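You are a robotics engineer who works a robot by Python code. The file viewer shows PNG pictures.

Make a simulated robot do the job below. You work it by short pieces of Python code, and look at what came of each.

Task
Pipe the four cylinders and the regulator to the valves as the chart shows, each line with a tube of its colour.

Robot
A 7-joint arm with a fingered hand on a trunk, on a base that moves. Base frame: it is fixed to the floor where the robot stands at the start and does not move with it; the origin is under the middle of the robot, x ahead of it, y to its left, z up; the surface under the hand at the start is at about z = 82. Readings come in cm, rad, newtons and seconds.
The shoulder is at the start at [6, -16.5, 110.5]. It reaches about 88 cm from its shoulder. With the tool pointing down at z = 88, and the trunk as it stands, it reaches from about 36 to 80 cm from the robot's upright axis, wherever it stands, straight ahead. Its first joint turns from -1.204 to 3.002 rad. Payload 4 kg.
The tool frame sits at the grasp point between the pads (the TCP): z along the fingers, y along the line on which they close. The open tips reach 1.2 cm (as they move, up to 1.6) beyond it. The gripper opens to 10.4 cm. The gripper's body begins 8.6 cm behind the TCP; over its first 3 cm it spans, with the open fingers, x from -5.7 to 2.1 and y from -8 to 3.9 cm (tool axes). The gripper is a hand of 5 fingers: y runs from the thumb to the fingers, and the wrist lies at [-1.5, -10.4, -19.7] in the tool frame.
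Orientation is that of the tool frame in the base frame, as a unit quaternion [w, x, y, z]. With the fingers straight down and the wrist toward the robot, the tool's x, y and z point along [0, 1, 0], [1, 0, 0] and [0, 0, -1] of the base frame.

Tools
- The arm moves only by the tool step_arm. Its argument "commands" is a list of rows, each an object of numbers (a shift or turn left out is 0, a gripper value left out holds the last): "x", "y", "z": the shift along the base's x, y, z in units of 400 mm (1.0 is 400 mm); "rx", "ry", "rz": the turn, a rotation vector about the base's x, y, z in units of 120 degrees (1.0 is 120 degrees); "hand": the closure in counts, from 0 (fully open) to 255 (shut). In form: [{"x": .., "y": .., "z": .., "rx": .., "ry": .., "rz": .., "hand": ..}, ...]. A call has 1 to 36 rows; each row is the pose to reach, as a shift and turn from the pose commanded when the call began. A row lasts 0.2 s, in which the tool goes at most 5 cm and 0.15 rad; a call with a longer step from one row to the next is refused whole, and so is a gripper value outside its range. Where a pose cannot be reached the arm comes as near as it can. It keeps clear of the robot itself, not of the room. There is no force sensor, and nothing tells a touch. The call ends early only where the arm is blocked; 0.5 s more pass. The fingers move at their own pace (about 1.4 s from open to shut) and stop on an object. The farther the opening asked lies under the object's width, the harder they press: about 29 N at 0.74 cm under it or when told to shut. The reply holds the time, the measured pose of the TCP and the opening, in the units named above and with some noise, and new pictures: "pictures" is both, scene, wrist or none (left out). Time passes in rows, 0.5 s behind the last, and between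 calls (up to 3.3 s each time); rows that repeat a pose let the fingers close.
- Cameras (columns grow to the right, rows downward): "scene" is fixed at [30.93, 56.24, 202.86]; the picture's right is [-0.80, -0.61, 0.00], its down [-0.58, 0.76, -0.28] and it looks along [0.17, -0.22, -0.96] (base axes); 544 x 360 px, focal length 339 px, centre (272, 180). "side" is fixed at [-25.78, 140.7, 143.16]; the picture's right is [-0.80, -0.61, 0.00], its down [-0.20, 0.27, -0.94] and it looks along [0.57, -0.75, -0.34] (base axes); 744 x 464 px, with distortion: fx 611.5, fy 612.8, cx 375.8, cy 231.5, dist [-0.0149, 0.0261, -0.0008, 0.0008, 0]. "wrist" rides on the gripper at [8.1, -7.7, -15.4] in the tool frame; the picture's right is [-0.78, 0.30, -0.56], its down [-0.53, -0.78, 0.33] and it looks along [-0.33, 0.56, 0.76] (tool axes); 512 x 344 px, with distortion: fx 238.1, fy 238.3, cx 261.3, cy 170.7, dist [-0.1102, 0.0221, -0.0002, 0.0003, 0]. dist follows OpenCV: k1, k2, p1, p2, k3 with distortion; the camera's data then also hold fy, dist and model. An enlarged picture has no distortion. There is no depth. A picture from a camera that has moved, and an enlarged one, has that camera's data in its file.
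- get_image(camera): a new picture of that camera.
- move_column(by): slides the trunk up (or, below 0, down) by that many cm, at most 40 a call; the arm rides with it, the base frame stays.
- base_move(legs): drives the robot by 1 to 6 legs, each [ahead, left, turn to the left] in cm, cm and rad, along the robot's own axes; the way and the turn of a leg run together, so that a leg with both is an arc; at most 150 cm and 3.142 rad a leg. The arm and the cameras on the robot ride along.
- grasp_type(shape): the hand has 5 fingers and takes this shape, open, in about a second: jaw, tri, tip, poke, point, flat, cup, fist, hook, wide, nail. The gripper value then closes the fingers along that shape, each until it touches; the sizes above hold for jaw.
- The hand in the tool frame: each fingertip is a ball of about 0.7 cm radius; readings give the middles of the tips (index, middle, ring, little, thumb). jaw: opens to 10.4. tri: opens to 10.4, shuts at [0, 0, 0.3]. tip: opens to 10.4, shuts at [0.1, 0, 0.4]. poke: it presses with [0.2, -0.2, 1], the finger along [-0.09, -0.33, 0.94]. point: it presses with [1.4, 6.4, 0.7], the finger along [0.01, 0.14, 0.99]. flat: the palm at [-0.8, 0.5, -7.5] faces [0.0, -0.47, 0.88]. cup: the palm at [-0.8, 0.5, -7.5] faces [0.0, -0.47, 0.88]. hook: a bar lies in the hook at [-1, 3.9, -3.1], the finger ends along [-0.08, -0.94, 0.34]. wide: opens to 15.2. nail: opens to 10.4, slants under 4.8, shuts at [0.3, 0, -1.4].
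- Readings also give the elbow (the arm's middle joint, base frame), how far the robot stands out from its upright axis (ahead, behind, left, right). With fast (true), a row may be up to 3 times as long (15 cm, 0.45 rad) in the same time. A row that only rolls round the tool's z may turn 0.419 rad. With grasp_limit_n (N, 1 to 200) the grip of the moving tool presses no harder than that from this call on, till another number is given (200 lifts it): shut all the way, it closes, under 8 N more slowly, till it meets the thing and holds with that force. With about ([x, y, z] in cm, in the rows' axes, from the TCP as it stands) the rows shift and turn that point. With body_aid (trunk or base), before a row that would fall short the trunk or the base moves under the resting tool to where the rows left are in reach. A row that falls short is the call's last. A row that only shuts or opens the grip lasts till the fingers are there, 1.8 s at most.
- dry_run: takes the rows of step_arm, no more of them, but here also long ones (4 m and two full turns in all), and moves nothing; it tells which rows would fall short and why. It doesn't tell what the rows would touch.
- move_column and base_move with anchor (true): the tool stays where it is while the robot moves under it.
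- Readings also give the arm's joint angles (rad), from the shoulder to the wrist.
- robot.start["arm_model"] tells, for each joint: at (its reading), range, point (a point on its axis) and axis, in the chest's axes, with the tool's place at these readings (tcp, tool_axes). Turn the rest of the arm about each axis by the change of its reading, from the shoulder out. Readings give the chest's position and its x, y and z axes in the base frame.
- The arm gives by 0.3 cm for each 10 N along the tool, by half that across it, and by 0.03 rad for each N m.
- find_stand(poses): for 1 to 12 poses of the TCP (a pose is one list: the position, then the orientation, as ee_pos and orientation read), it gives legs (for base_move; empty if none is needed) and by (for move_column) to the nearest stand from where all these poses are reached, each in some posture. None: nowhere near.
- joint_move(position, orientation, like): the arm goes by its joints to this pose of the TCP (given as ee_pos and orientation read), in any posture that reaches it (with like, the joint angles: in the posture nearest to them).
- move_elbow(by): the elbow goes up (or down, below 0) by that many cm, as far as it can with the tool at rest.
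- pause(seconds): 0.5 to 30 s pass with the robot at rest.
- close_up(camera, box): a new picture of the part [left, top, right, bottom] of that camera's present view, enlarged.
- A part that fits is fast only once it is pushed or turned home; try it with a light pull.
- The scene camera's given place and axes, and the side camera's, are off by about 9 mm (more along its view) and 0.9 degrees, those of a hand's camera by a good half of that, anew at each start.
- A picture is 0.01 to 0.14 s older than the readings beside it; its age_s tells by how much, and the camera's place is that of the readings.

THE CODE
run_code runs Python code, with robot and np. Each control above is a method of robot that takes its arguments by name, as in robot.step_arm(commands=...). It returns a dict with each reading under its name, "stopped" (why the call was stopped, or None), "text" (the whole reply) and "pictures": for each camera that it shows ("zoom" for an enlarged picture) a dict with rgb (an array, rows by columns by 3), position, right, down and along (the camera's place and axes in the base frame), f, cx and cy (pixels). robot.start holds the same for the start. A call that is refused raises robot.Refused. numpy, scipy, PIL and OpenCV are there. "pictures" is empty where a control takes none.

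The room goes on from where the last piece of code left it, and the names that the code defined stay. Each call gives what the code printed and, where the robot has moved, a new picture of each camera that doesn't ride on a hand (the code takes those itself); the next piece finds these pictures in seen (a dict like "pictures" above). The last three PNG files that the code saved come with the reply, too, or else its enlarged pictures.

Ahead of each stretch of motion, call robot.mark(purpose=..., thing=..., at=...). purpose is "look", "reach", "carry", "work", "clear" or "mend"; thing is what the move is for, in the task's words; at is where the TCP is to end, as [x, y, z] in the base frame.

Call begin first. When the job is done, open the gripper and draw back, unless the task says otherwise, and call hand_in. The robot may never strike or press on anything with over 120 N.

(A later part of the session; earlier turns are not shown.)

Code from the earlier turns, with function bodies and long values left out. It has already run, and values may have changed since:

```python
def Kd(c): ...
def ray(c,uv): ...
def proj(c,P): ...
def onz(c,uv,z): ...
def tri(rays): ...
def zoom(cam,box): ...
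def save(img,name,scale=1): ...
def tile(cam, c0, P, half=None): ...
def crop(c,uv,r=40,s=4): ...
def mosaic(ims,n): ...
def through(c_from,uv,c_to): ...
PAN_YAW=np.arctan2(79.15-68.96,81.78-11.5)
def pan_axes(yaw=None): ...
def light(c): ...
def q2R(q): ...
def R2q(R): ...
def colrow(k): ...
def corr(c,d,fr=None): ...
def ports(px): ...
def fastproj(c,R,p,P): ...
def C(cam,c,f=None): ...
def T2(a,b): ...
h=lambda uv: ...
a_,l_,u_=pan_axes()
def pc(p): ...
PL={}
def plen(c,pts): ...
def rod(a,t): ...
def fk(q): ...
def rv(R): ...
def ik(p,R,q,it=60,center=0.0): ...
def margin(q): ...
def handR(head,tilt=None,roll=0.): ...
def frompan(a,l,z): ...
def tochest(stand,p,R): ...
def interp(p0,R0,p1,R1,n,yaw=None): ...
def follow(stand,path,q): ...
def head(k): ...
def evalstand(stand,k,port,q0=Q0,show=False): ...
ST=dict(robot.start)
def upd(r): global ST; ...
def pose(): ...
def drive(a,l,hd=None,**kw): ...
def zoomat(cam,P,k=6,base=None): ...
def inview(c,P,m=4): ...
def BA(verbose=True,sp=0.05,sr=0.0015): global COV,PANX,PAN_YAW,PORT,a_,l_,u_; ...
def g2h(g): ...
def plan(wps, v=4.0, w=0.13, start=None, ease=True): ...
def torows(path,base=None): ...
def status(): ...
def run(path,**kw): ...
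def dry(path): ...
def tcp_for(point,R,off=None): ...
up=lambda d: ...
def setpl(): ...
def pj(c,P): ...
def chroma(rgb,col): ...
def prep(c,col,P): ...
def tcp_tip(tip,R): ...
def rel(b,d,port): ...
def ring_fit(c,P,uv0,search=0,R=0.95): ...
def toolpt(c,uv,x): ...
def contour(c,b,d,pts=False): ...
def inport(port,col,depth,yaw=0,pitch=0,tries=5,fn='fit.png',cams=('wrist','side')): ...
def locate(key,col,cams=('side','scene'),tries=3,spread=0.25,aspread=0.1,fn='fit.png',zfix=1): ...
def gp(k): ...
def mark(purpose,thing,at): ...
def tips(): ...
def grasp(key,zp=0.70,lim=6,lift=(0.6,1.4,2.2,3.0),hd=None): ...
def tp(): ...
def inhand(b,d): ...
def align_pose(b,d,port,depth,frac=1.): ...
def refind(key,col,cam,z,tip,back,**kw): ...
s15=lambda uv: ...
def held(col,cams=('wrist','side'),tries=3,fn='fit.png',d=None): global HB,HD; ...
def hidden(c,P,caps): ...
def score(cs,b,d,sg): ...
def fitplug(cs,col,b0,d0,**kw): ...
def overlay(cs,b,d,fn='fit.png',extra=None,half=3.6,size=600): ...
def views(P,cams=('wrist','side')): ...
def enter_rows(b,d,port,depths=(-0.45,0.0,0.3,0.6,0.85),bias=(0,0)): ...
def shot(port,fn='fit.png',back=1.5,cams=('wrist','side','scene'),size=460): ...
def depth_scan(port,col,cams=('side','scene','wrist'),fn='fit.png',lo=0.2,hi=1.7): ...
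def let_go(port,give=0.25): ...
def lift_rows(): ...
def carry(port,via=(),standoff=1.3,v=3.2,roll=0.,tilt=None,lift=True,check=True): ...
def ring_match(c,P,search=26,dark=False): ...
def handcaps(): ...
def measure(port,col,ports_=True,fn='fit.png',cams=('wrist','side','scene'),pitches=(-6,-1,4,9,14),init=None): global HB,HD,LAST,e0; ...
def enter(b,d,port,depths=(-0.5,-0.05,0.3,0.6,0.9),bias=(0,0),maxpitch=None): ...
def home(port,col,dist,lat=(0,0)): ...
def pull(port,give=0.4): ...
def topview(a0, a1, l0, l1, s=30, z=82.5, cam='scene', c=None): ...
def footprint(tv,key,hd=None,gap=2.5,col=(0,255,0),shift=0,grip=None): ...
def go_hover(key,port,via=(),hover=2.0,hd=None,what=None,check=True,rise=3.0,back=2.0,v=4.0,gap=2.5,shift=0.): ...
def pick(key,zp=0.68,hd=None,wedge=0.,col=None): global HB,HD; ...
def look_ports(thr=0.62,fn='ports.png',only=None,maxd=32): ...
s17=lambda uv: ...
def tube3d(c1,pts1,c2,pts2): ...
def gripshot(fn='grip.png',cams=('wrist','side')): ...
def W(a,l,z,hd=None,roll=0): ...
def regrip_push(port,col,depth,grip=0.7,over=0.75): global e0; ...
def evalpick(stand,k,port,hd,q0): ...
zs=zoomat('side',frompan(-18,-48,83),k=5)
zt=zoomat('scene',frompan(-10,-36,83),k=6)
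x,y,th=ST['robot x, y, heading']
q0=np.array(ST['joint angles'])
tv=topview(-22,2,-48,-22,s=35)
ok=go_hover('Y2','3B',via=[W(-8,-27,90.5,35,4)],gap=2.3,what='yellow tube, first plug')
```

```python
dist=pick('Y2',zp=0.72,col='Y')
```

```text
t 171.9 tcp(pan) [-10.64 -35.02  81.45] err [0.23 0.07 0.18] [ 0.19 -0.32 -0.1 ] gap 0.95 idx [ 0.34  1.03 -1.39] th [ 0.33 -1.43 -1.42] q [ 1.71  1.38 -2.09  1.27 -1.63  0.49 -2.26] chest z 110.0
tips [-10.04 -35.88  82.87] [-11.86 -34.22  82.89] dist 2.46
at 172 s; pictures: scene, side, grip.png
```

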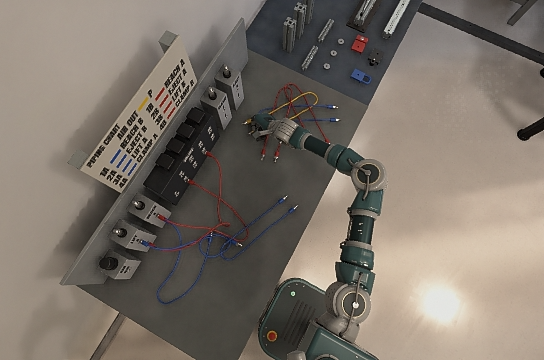

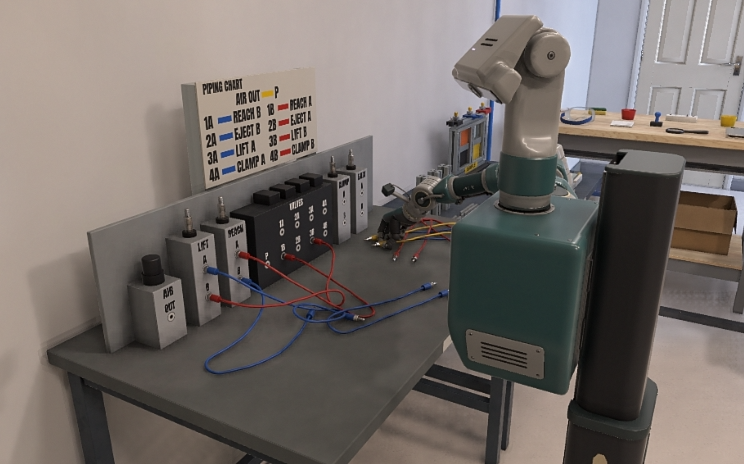

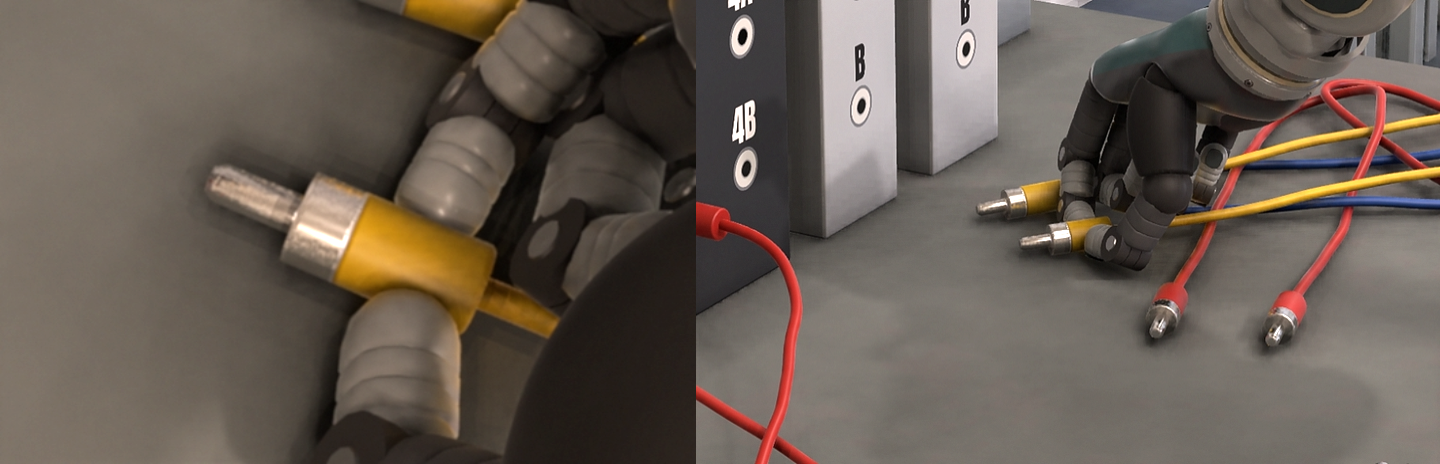

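```python
pa=lift_rows(); pa+=plan([W(-19,-26,96,60),W(-27,-6,106,60)],v=3.2,start=pa[-1][:2])
dry(pa+plan([W(-22,16,103,45),W(-9,28,92,15),W(-4.7,29,87.5)],start=pa[-1][:2]))
mark('carry','yellow tube to port AIR OUT',tcp_tip(PORT['AIR']+1.4*a_,handR(PAN_YAW)))
run(pa,grasp_limit_n=15); tips()
zs=zoom('scene',[150,60,400,260]); save(np.clip(zs['rgb']*1.35,0,255),'zt.png',2)
zs=zoom('side',[280,160,480,300]); save(np.clip(zs['rgb']*1.35,0,255),'zs.png',1.5)
```

```text
30 rows: every row is in reach
fingertips at the last pose, as now bent (base frame): [[64.4, 79.8, 87.6], [61.7, 81.0, 90.7], [59.9, 81.0, 90.8], [58.6, 80.9, 90.9], [64.0, 82.3, 87.6]]
t 175.8 tcp(pan) [-26.76  -5.83 104.63] err [-0.04 -0.03  0.08] [0.14 0.11 0.06] gap 0.81 idx [ 0.3   0.99 -1.33] th [ 0.33 -1.43 -1.42] q [ 2.12  1.55 -1.58  2.4  -1.81  1.55 -1.53] chest z 109.84
tips [-26.12  -6.62 105.97] [-28.03  -5.13 106.07] dist 2.42
at 176 s; pictures: scene, side, zt.png, zs.png
```

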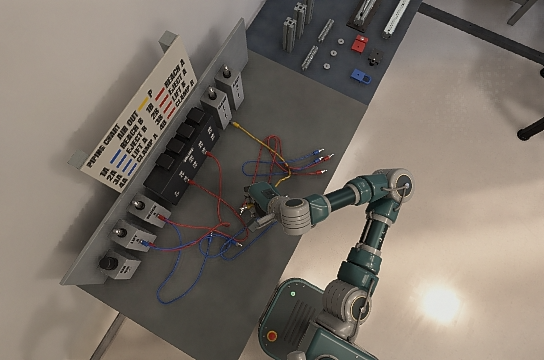

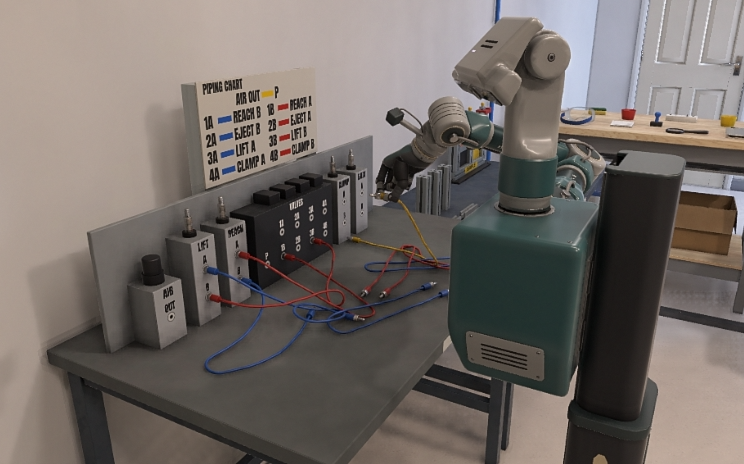

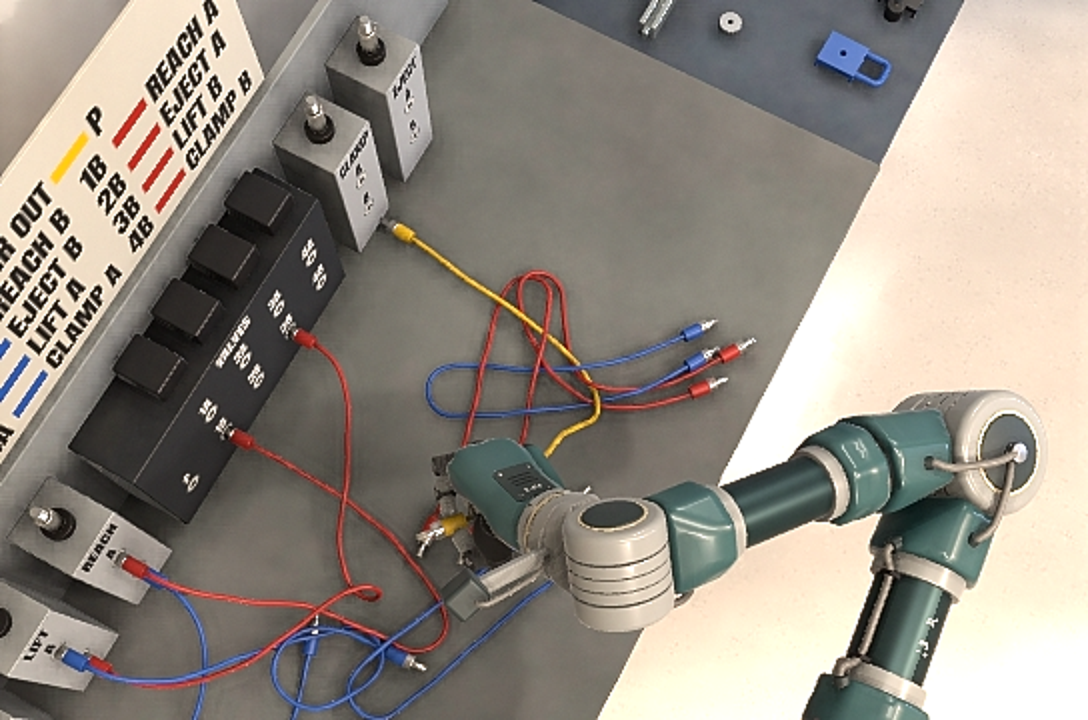

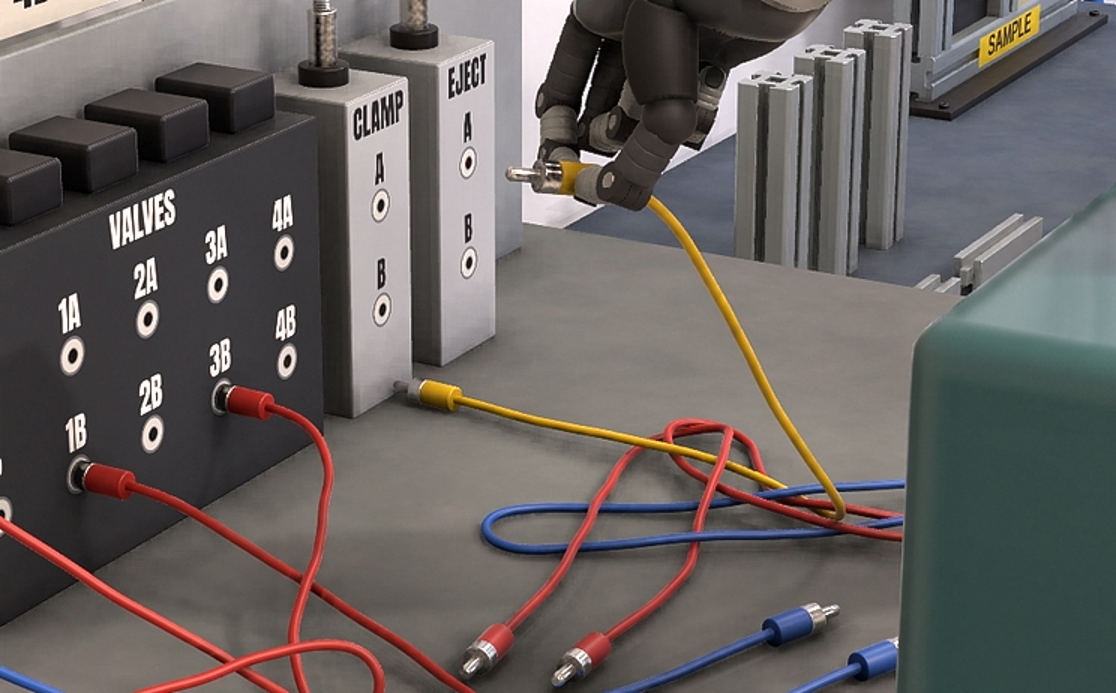

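```python
tv=topview(-48,2,-55,-5,s=20); save(tv[0],'tv.png')
zt=zoomat('scene',frompan(-28,-33,83),k=6); save(np.clip(zt['rgb']*1.4,0,255),'zt.png',2)
zs=zoomat('side',frompan(-24,-33,84),k=6); save(np.clip(zs['rgb']*1.4,0,255),'zs.png',2)
```

```text
at 181 s; pictures: tv.png, zt.png, zs.png
```

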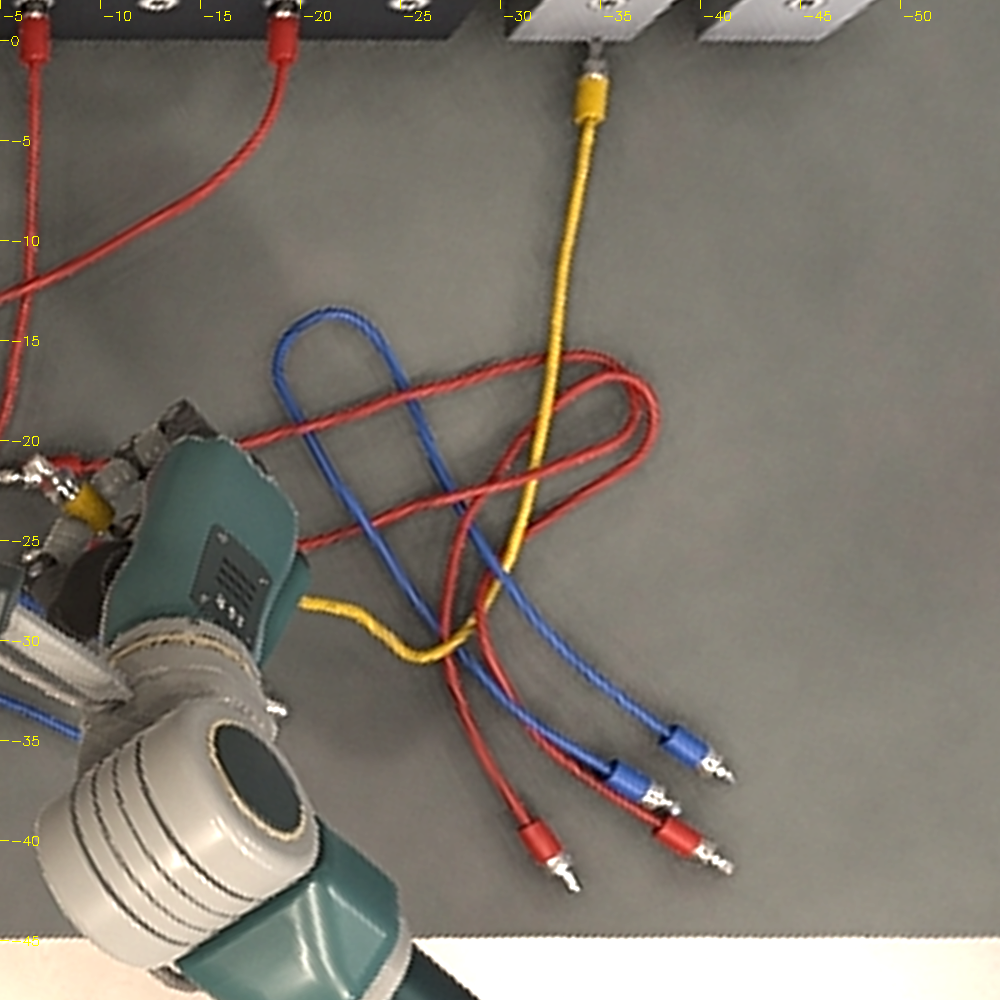

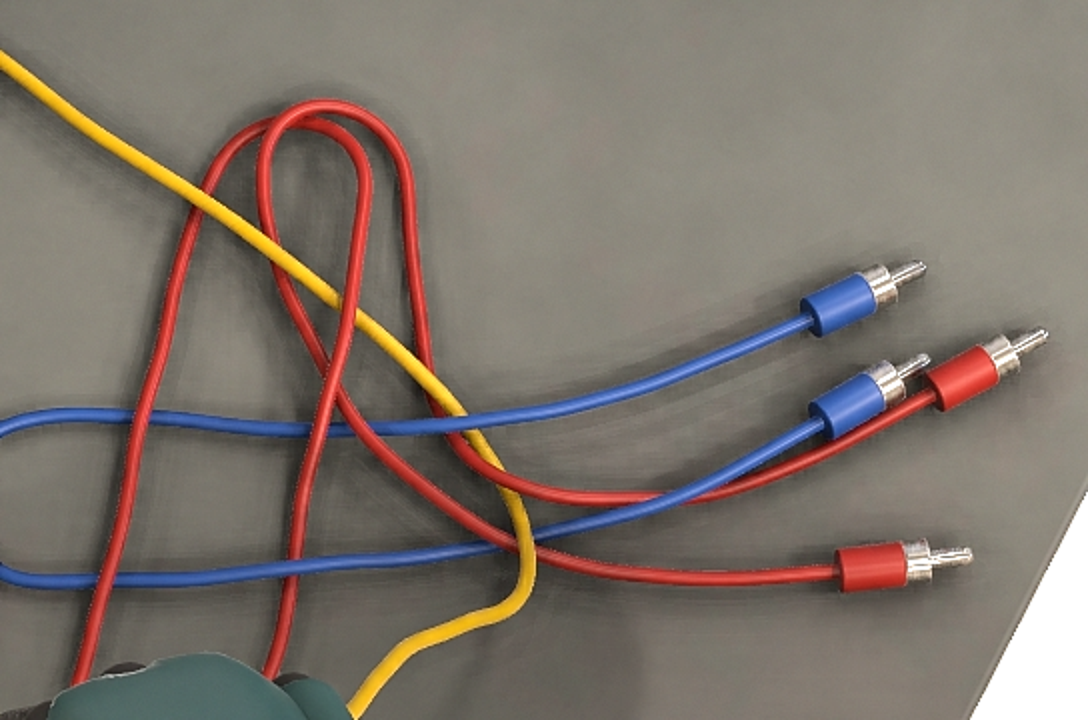

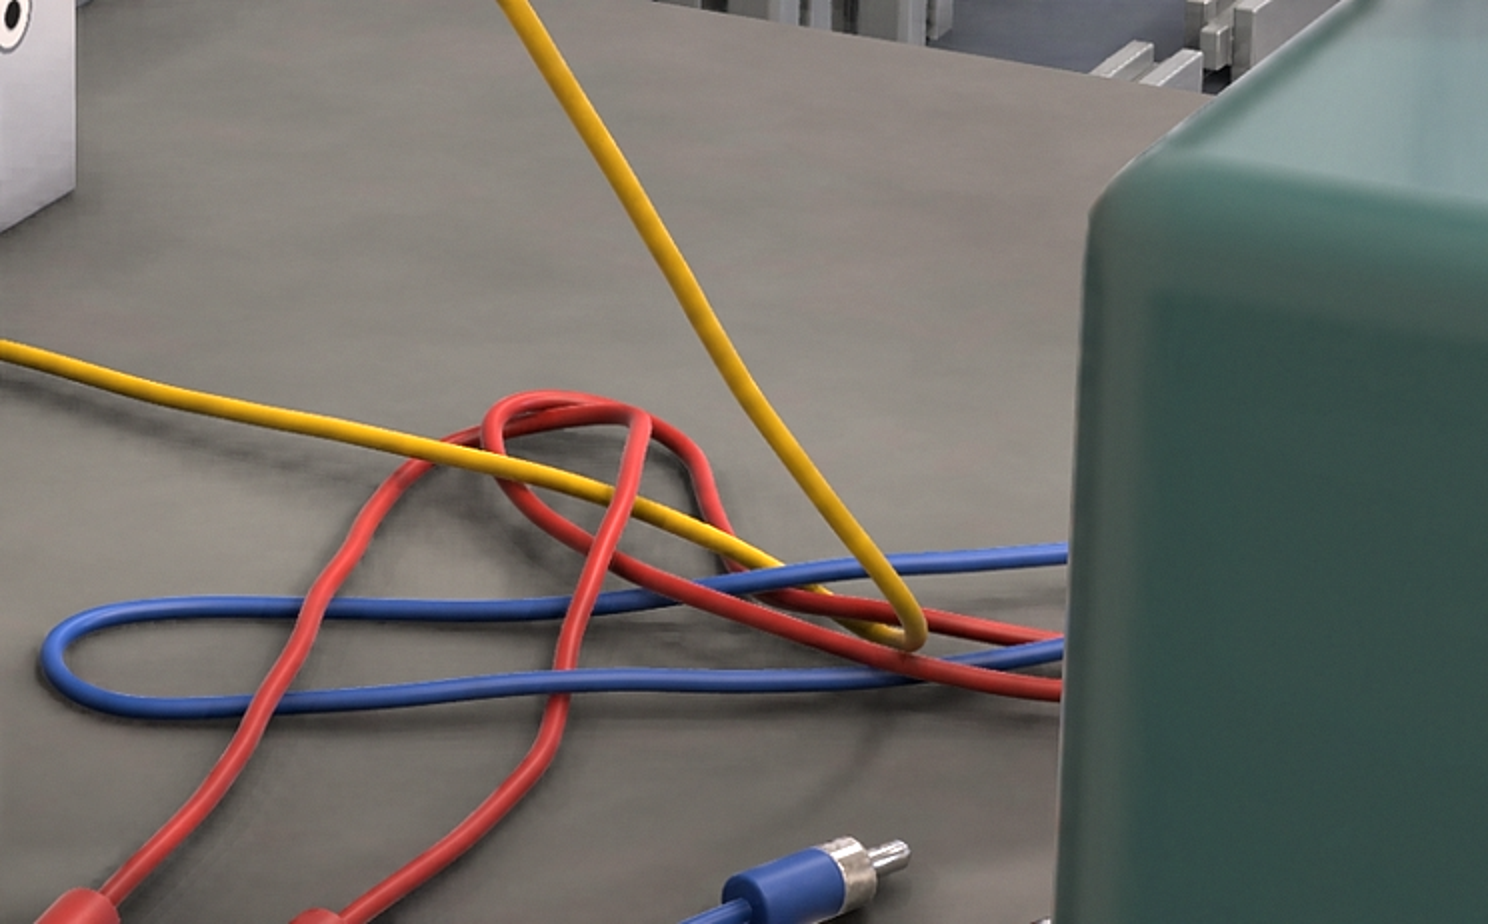

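```python
def WT(a,l,z,hd,tilt,roll=0):
    R=handR(np.radians(hd),np.radians(tilt),np.radians(roll)); return (tcp_for(frompan(a,l,z),R),R)
pa=plan([WT(-28,-12,122,55,40),WT(-28,-14,143,45,55)],v=3.2)
dry(pa)
print(status())
```

```text
14 rows: every row is in reach
fingertips at the last pose, as now bent (base frame): [[48.1, 34.3, 143.1], [44.2, 32.2, 144.8], [42.9, 31.4, 143.7], [42.1, 30.6, 143.0], [46.3, 35.9, 143.2]]
t 175.8 tcp(pan) [-26.76  -5.83 104.63] err [-0.04 -0.03  0.08] [0.14 0.11 0.06] gap 0.81 idx [ 0.3   0.99 -1.33] th [ 0.33 -1.43 -1.42] q [ 2.12  1.55 -1.58  2.4  -1.81  1.55 -1.53] chest z 109.84
None
at 184 s; pictures: scene, side
```

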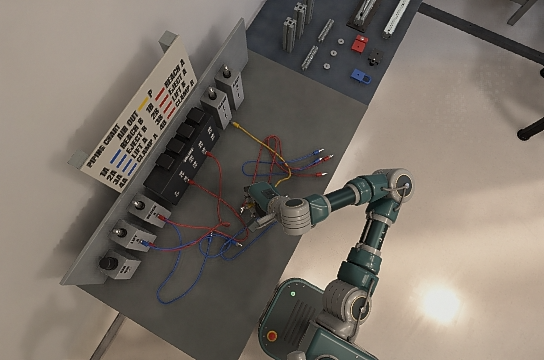

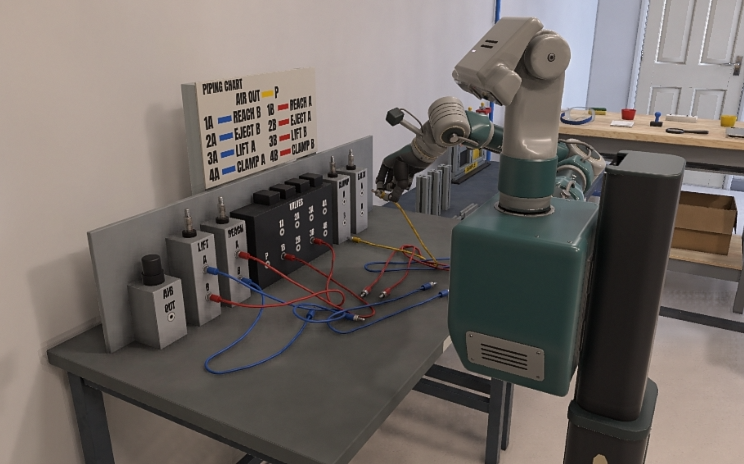

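```python
mark('carry','yellow tube up out of the pile',pa[-1][0])
run(pa,grasp_limit_n=15); tips()
zs=zoom('side',[240,40,520,320]); save(np.clip(zs['rgb']*1.35,0,255),'zs.png',1.6)
tv=topview(-48,2,-60,-5,s=18); save(tv[0],'tv.png')
```

```text
t 187.5 tcp(pan) [-26.92 -13.35 142.13] err [0.15 0.12 0.17] [ 0.06  0.12 -0.13] gap 0.79 idx [ 0.31  1.04 -1.38] th [ 0.32 -1.26 -1.57] q [ 2.58  1.16 -1.28  1.58 -1.7   1.82 -1.54] chest z 109.81
tips [-27.06 -14.75 143.17] [-28.55 -12.99 143.3 ] dist 2.31
at 188 s; pictures: scene, side, zs.png, tv.png
```

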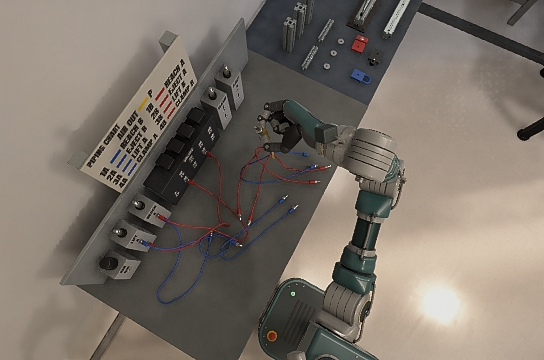

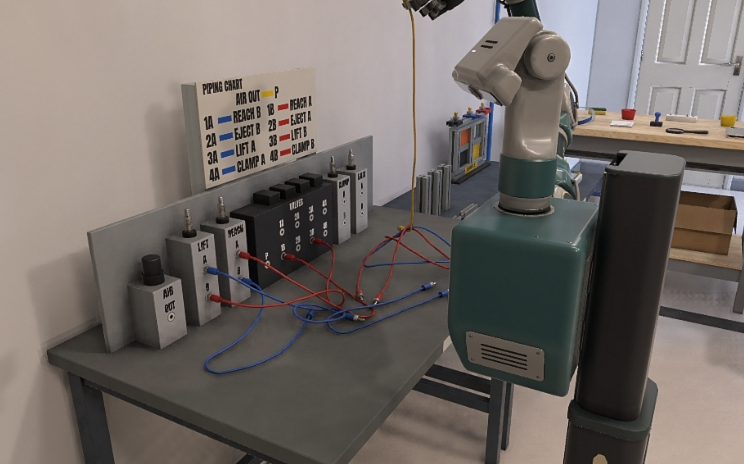

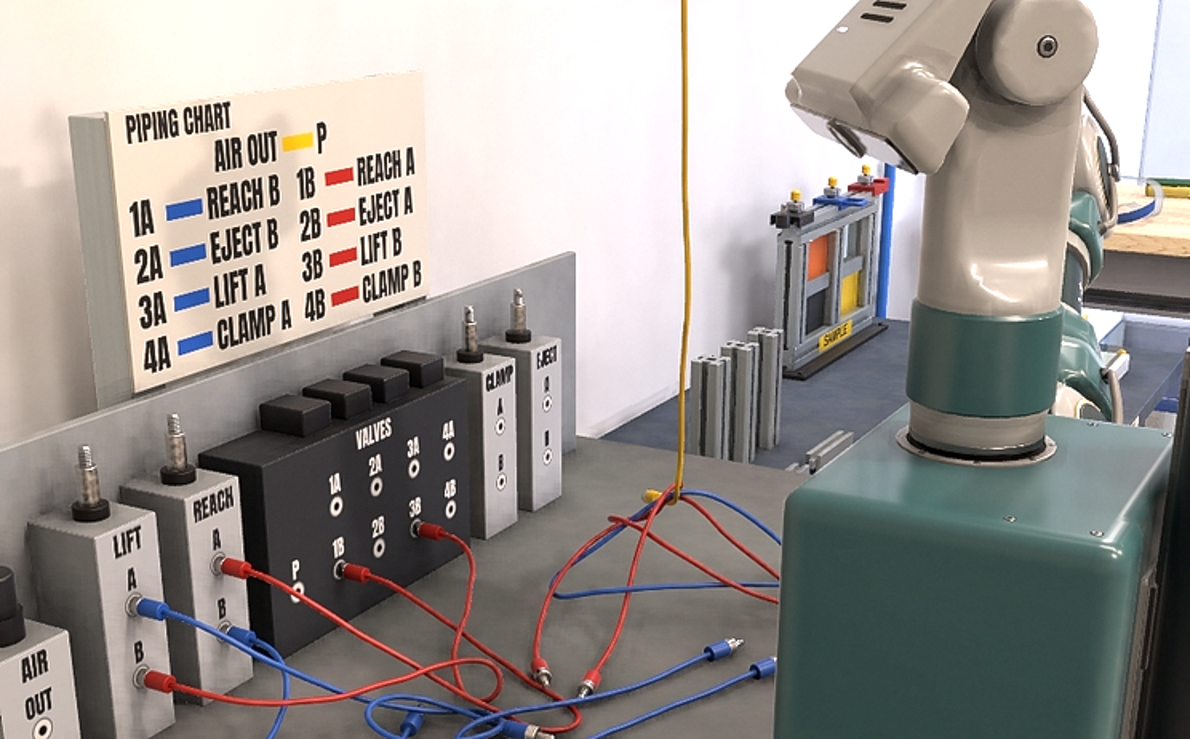

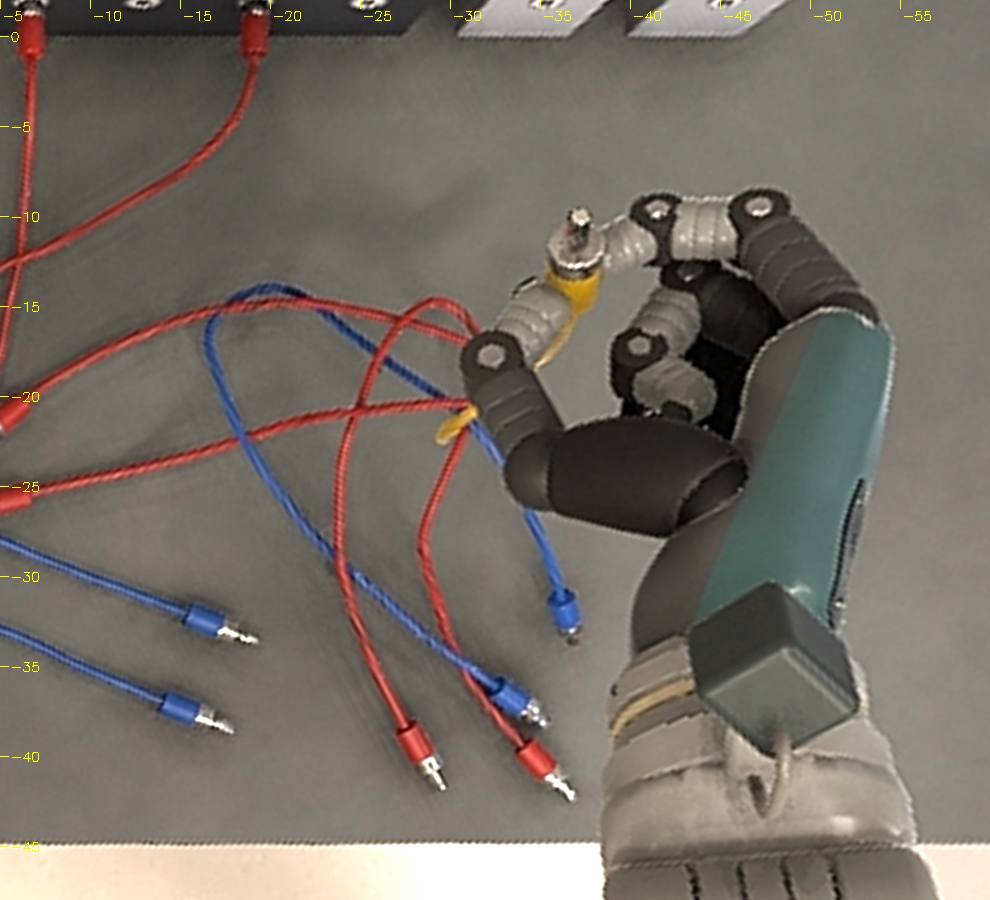

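```python
zs=zoom('side',[345,190,469,268]); save(np.clip(zs['rgb']*1.4,0,255),'zs.png',2)
zt=zoom('scene',[225,125,316,185]); save(np.clip(zt['rgb']*1.4,0,255),'zt.png',2)
w=robot.get_image(camera='wrist')['pictures']['wrist']; save(np.clip(w['rgb']*1.3,0,255),'w.png',2)
```

```text
at 188 s; pictures: zs.png, zt.png, w.png
```

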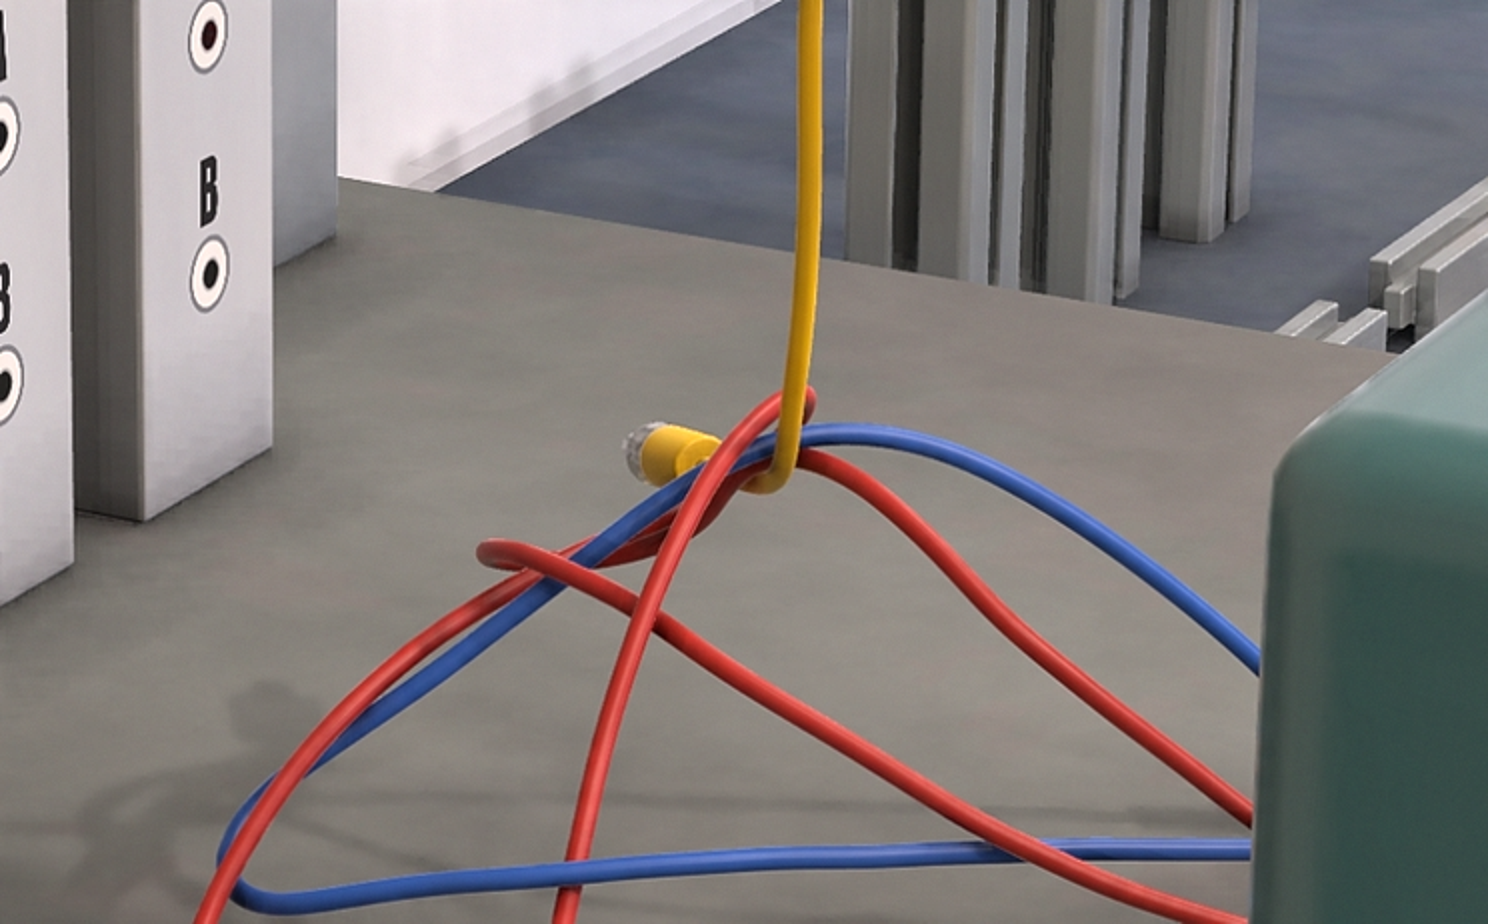

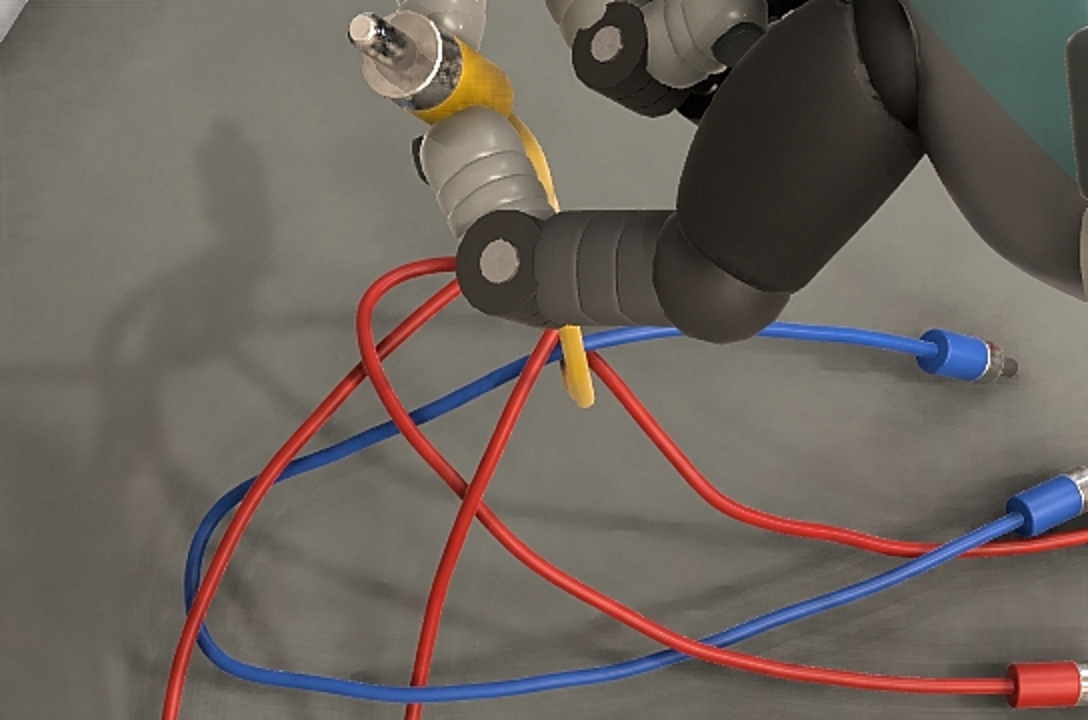

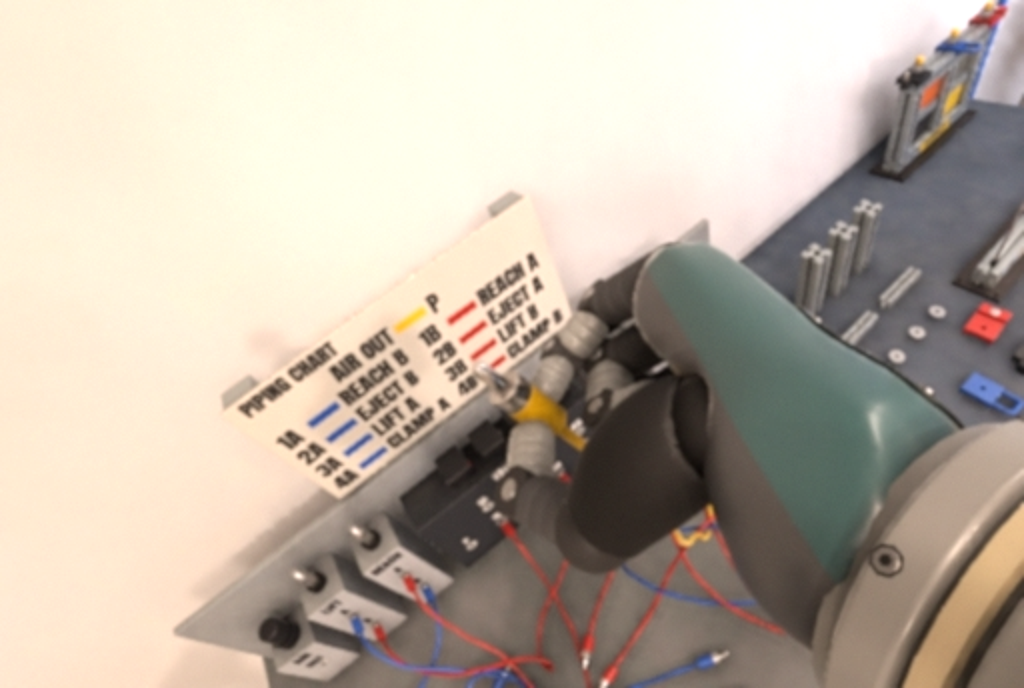

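```python
pa=plan([WT(-31,-13,154,40,75)],v=2.5)
r=robot.dry_run(commands=torows(pa)); print(r['text'])
if 'every row is in reach' in r['text']:
    mark('carry','yellow tube up out of the pile',pa[-1][0])
    run(pa,grasp_limit_n=15); tips()
    zs=zoom('side',[300,150,500,310]); save(np.clip(zs['rgb']*1.35,0,255),'zs.png',1.6)
    tv=topview(-48,2,-60,-5,s=18); save(tv[0],'tv.png')
```

```text
every row is in reach
fingertips at the last pose, as now bent (base frame): [[44.9, 34.9, 154.2], [40.6, 32.8, 154.2], [39.6, 32.4, 152.7], [39.0, 31.9, 151.7], [43.3, 36.5, 154.2]]
t 189.9 tcp(pan) [-29.58 -12.36 153.37] err [ 0.21  0.04 -0.02] [-0.14  0.07 -0.3 ] gap 0.79 idx [ 0.31  1.04 -1.38] th [ 0.32 -1.26 -1.57] q [ 2.69  1.05 -1.23  1.47 -1.81  1.73 -1.34] chest z 109.92
tips [-30.11 -13.9  154.03] [-31.46 -12.03 154.09] dist 2.31
at 190 s; pictures: scene, side, zs.png, tv.png
```

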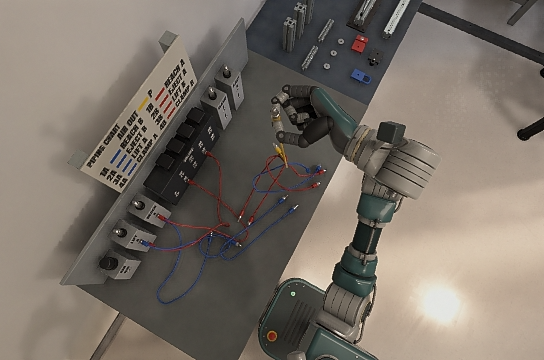

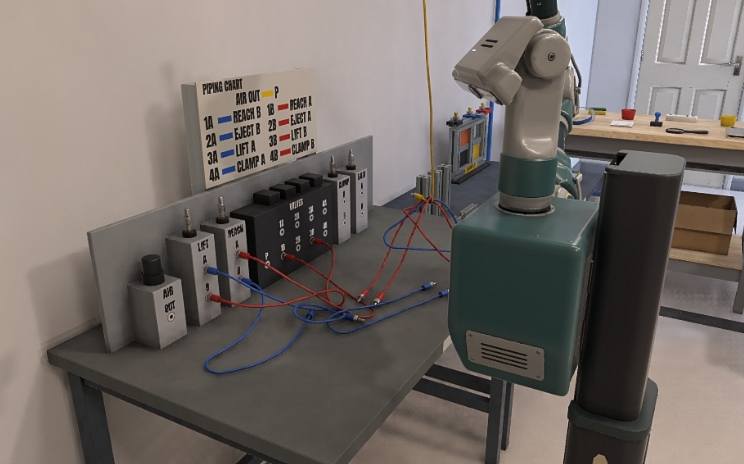

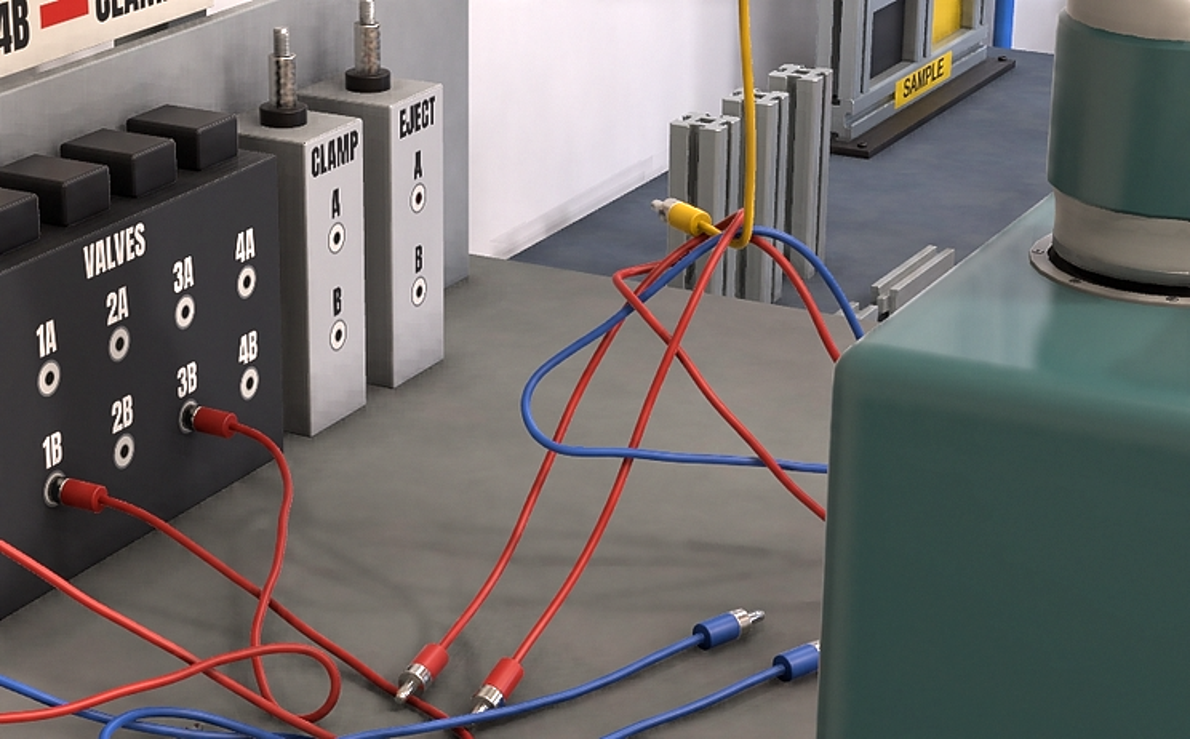

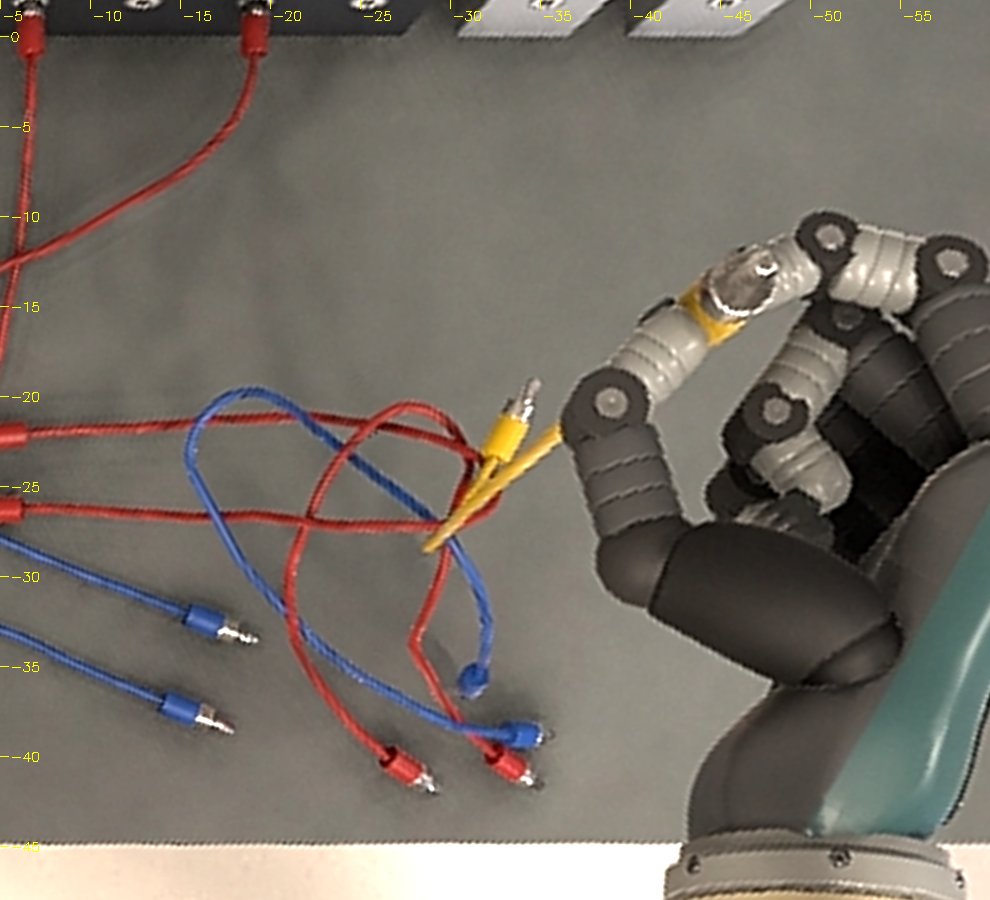

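```python
zs=zoom('side',[375,165,499,243]); save(np.clip(zs['rgb']*1.4,0,255),'zs.png',2)
zt=zoom('scene',[240,132,331,192]); save(np.clip(zt['rgb']*1.4,0,255),'zt.png',2)
```

```text
at 190 s; pictures: zs.png, zt.png
```

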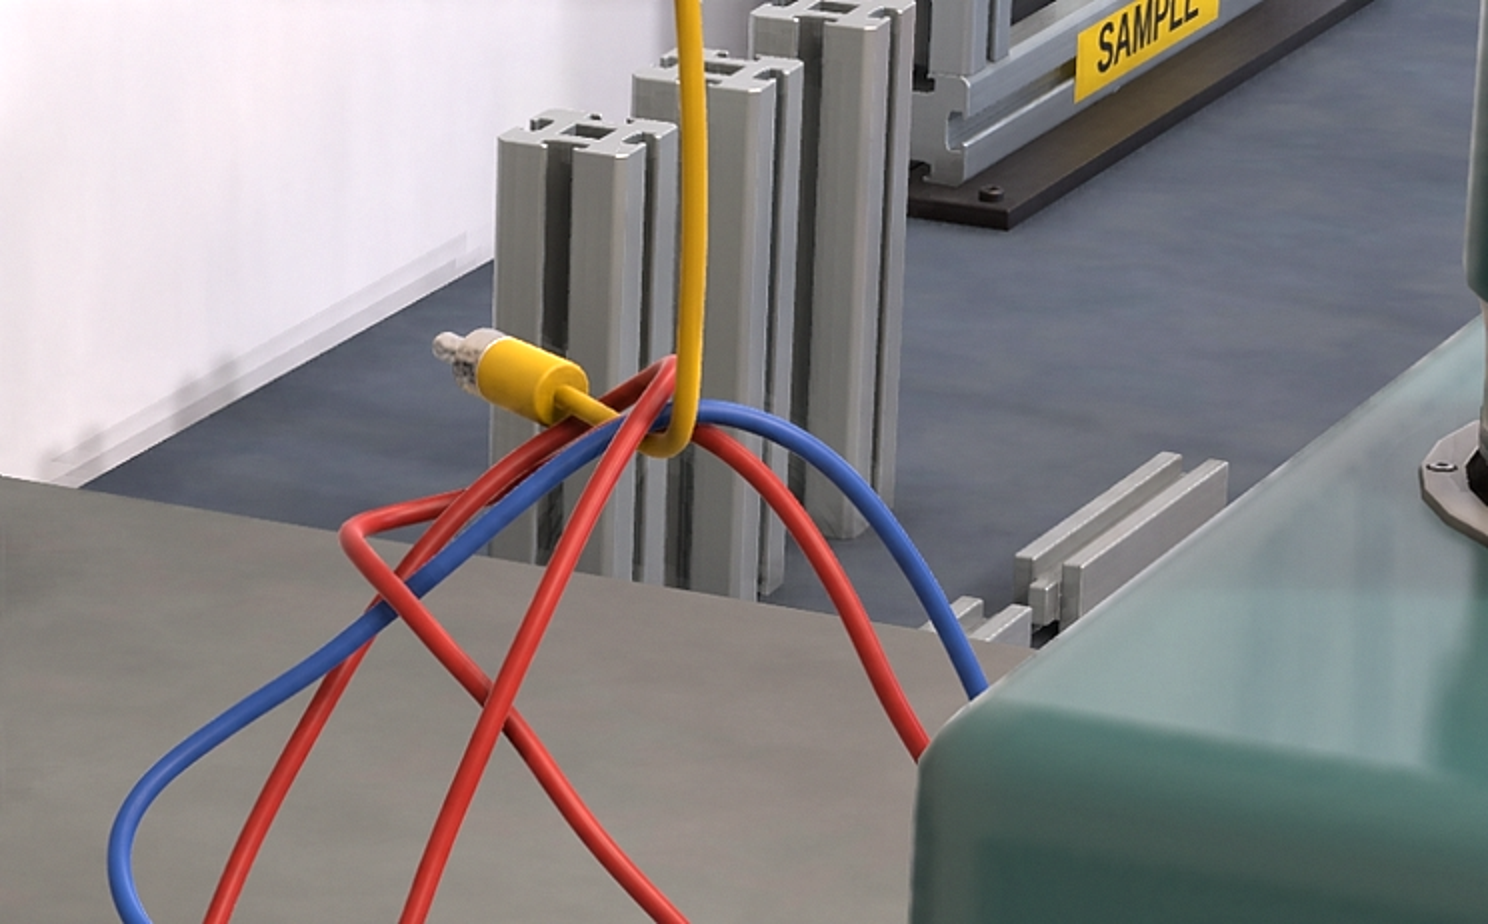

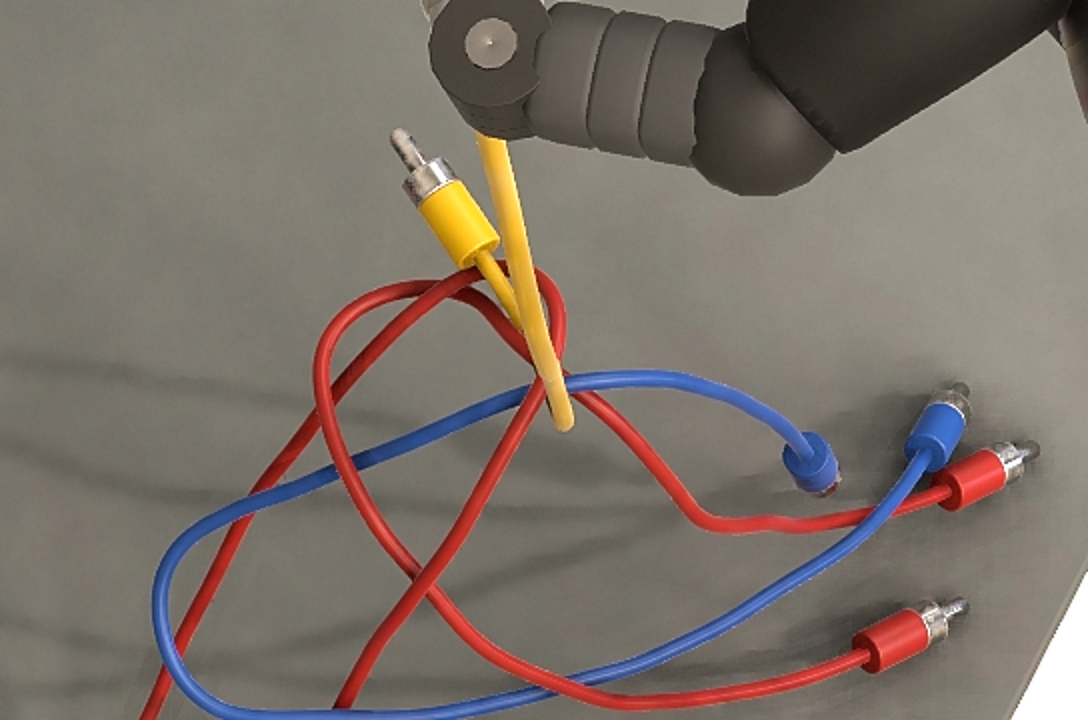

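```python
cs_,ct_=C('side',zs),C('scene',zt)
for n,u1,u2 in [('hook',(670,445),(565,425)),('back',(565,392),(480,255)),('tip',(440,343),(398,132))]:
    P_,e=tri([ray(cs_,h(u1)),ray(ct_,h(u2))]); print(n,pc(P_),e)
pa=plan([WT(-22,-36,149,40,70),WT(-21,-32,135,45,55),WT(-26,-12,120,55,30),WT(-30,1,100,60,22)],v=3.2)
dry(pa)
```

```text
hook [-30.29 -22.91 100.64] [0.21516412136452767, 0.21516412136453572]
back [-26.21 -26.31 100.22] [0.03504620852429416, 0.0350462085243252]
tip [-22.51 -28.38 100.17] [0.027322577764534384, 0.02732257776453426]
30 rows: would fall short: row 28, 29, 30 (row 28: joint 4 at its end (1 is at the shoulder); short by 2.6 cm and 0.017 rad; the last pose is in reach with the trunk moved by -10.0 cm; with body_aid the robot looks for a place from which the rows are in reach)
fingertips at the last pose, as now bent (base frame): [[44.1, 49.3, 100.1], [41.7, 47.5, 103.8], [40.5, 46.1, 103.7], [39.9, 44.9, 103.7], [42.1, 50.3, 100.2]]
at 190 s; pictures: scene, side
```

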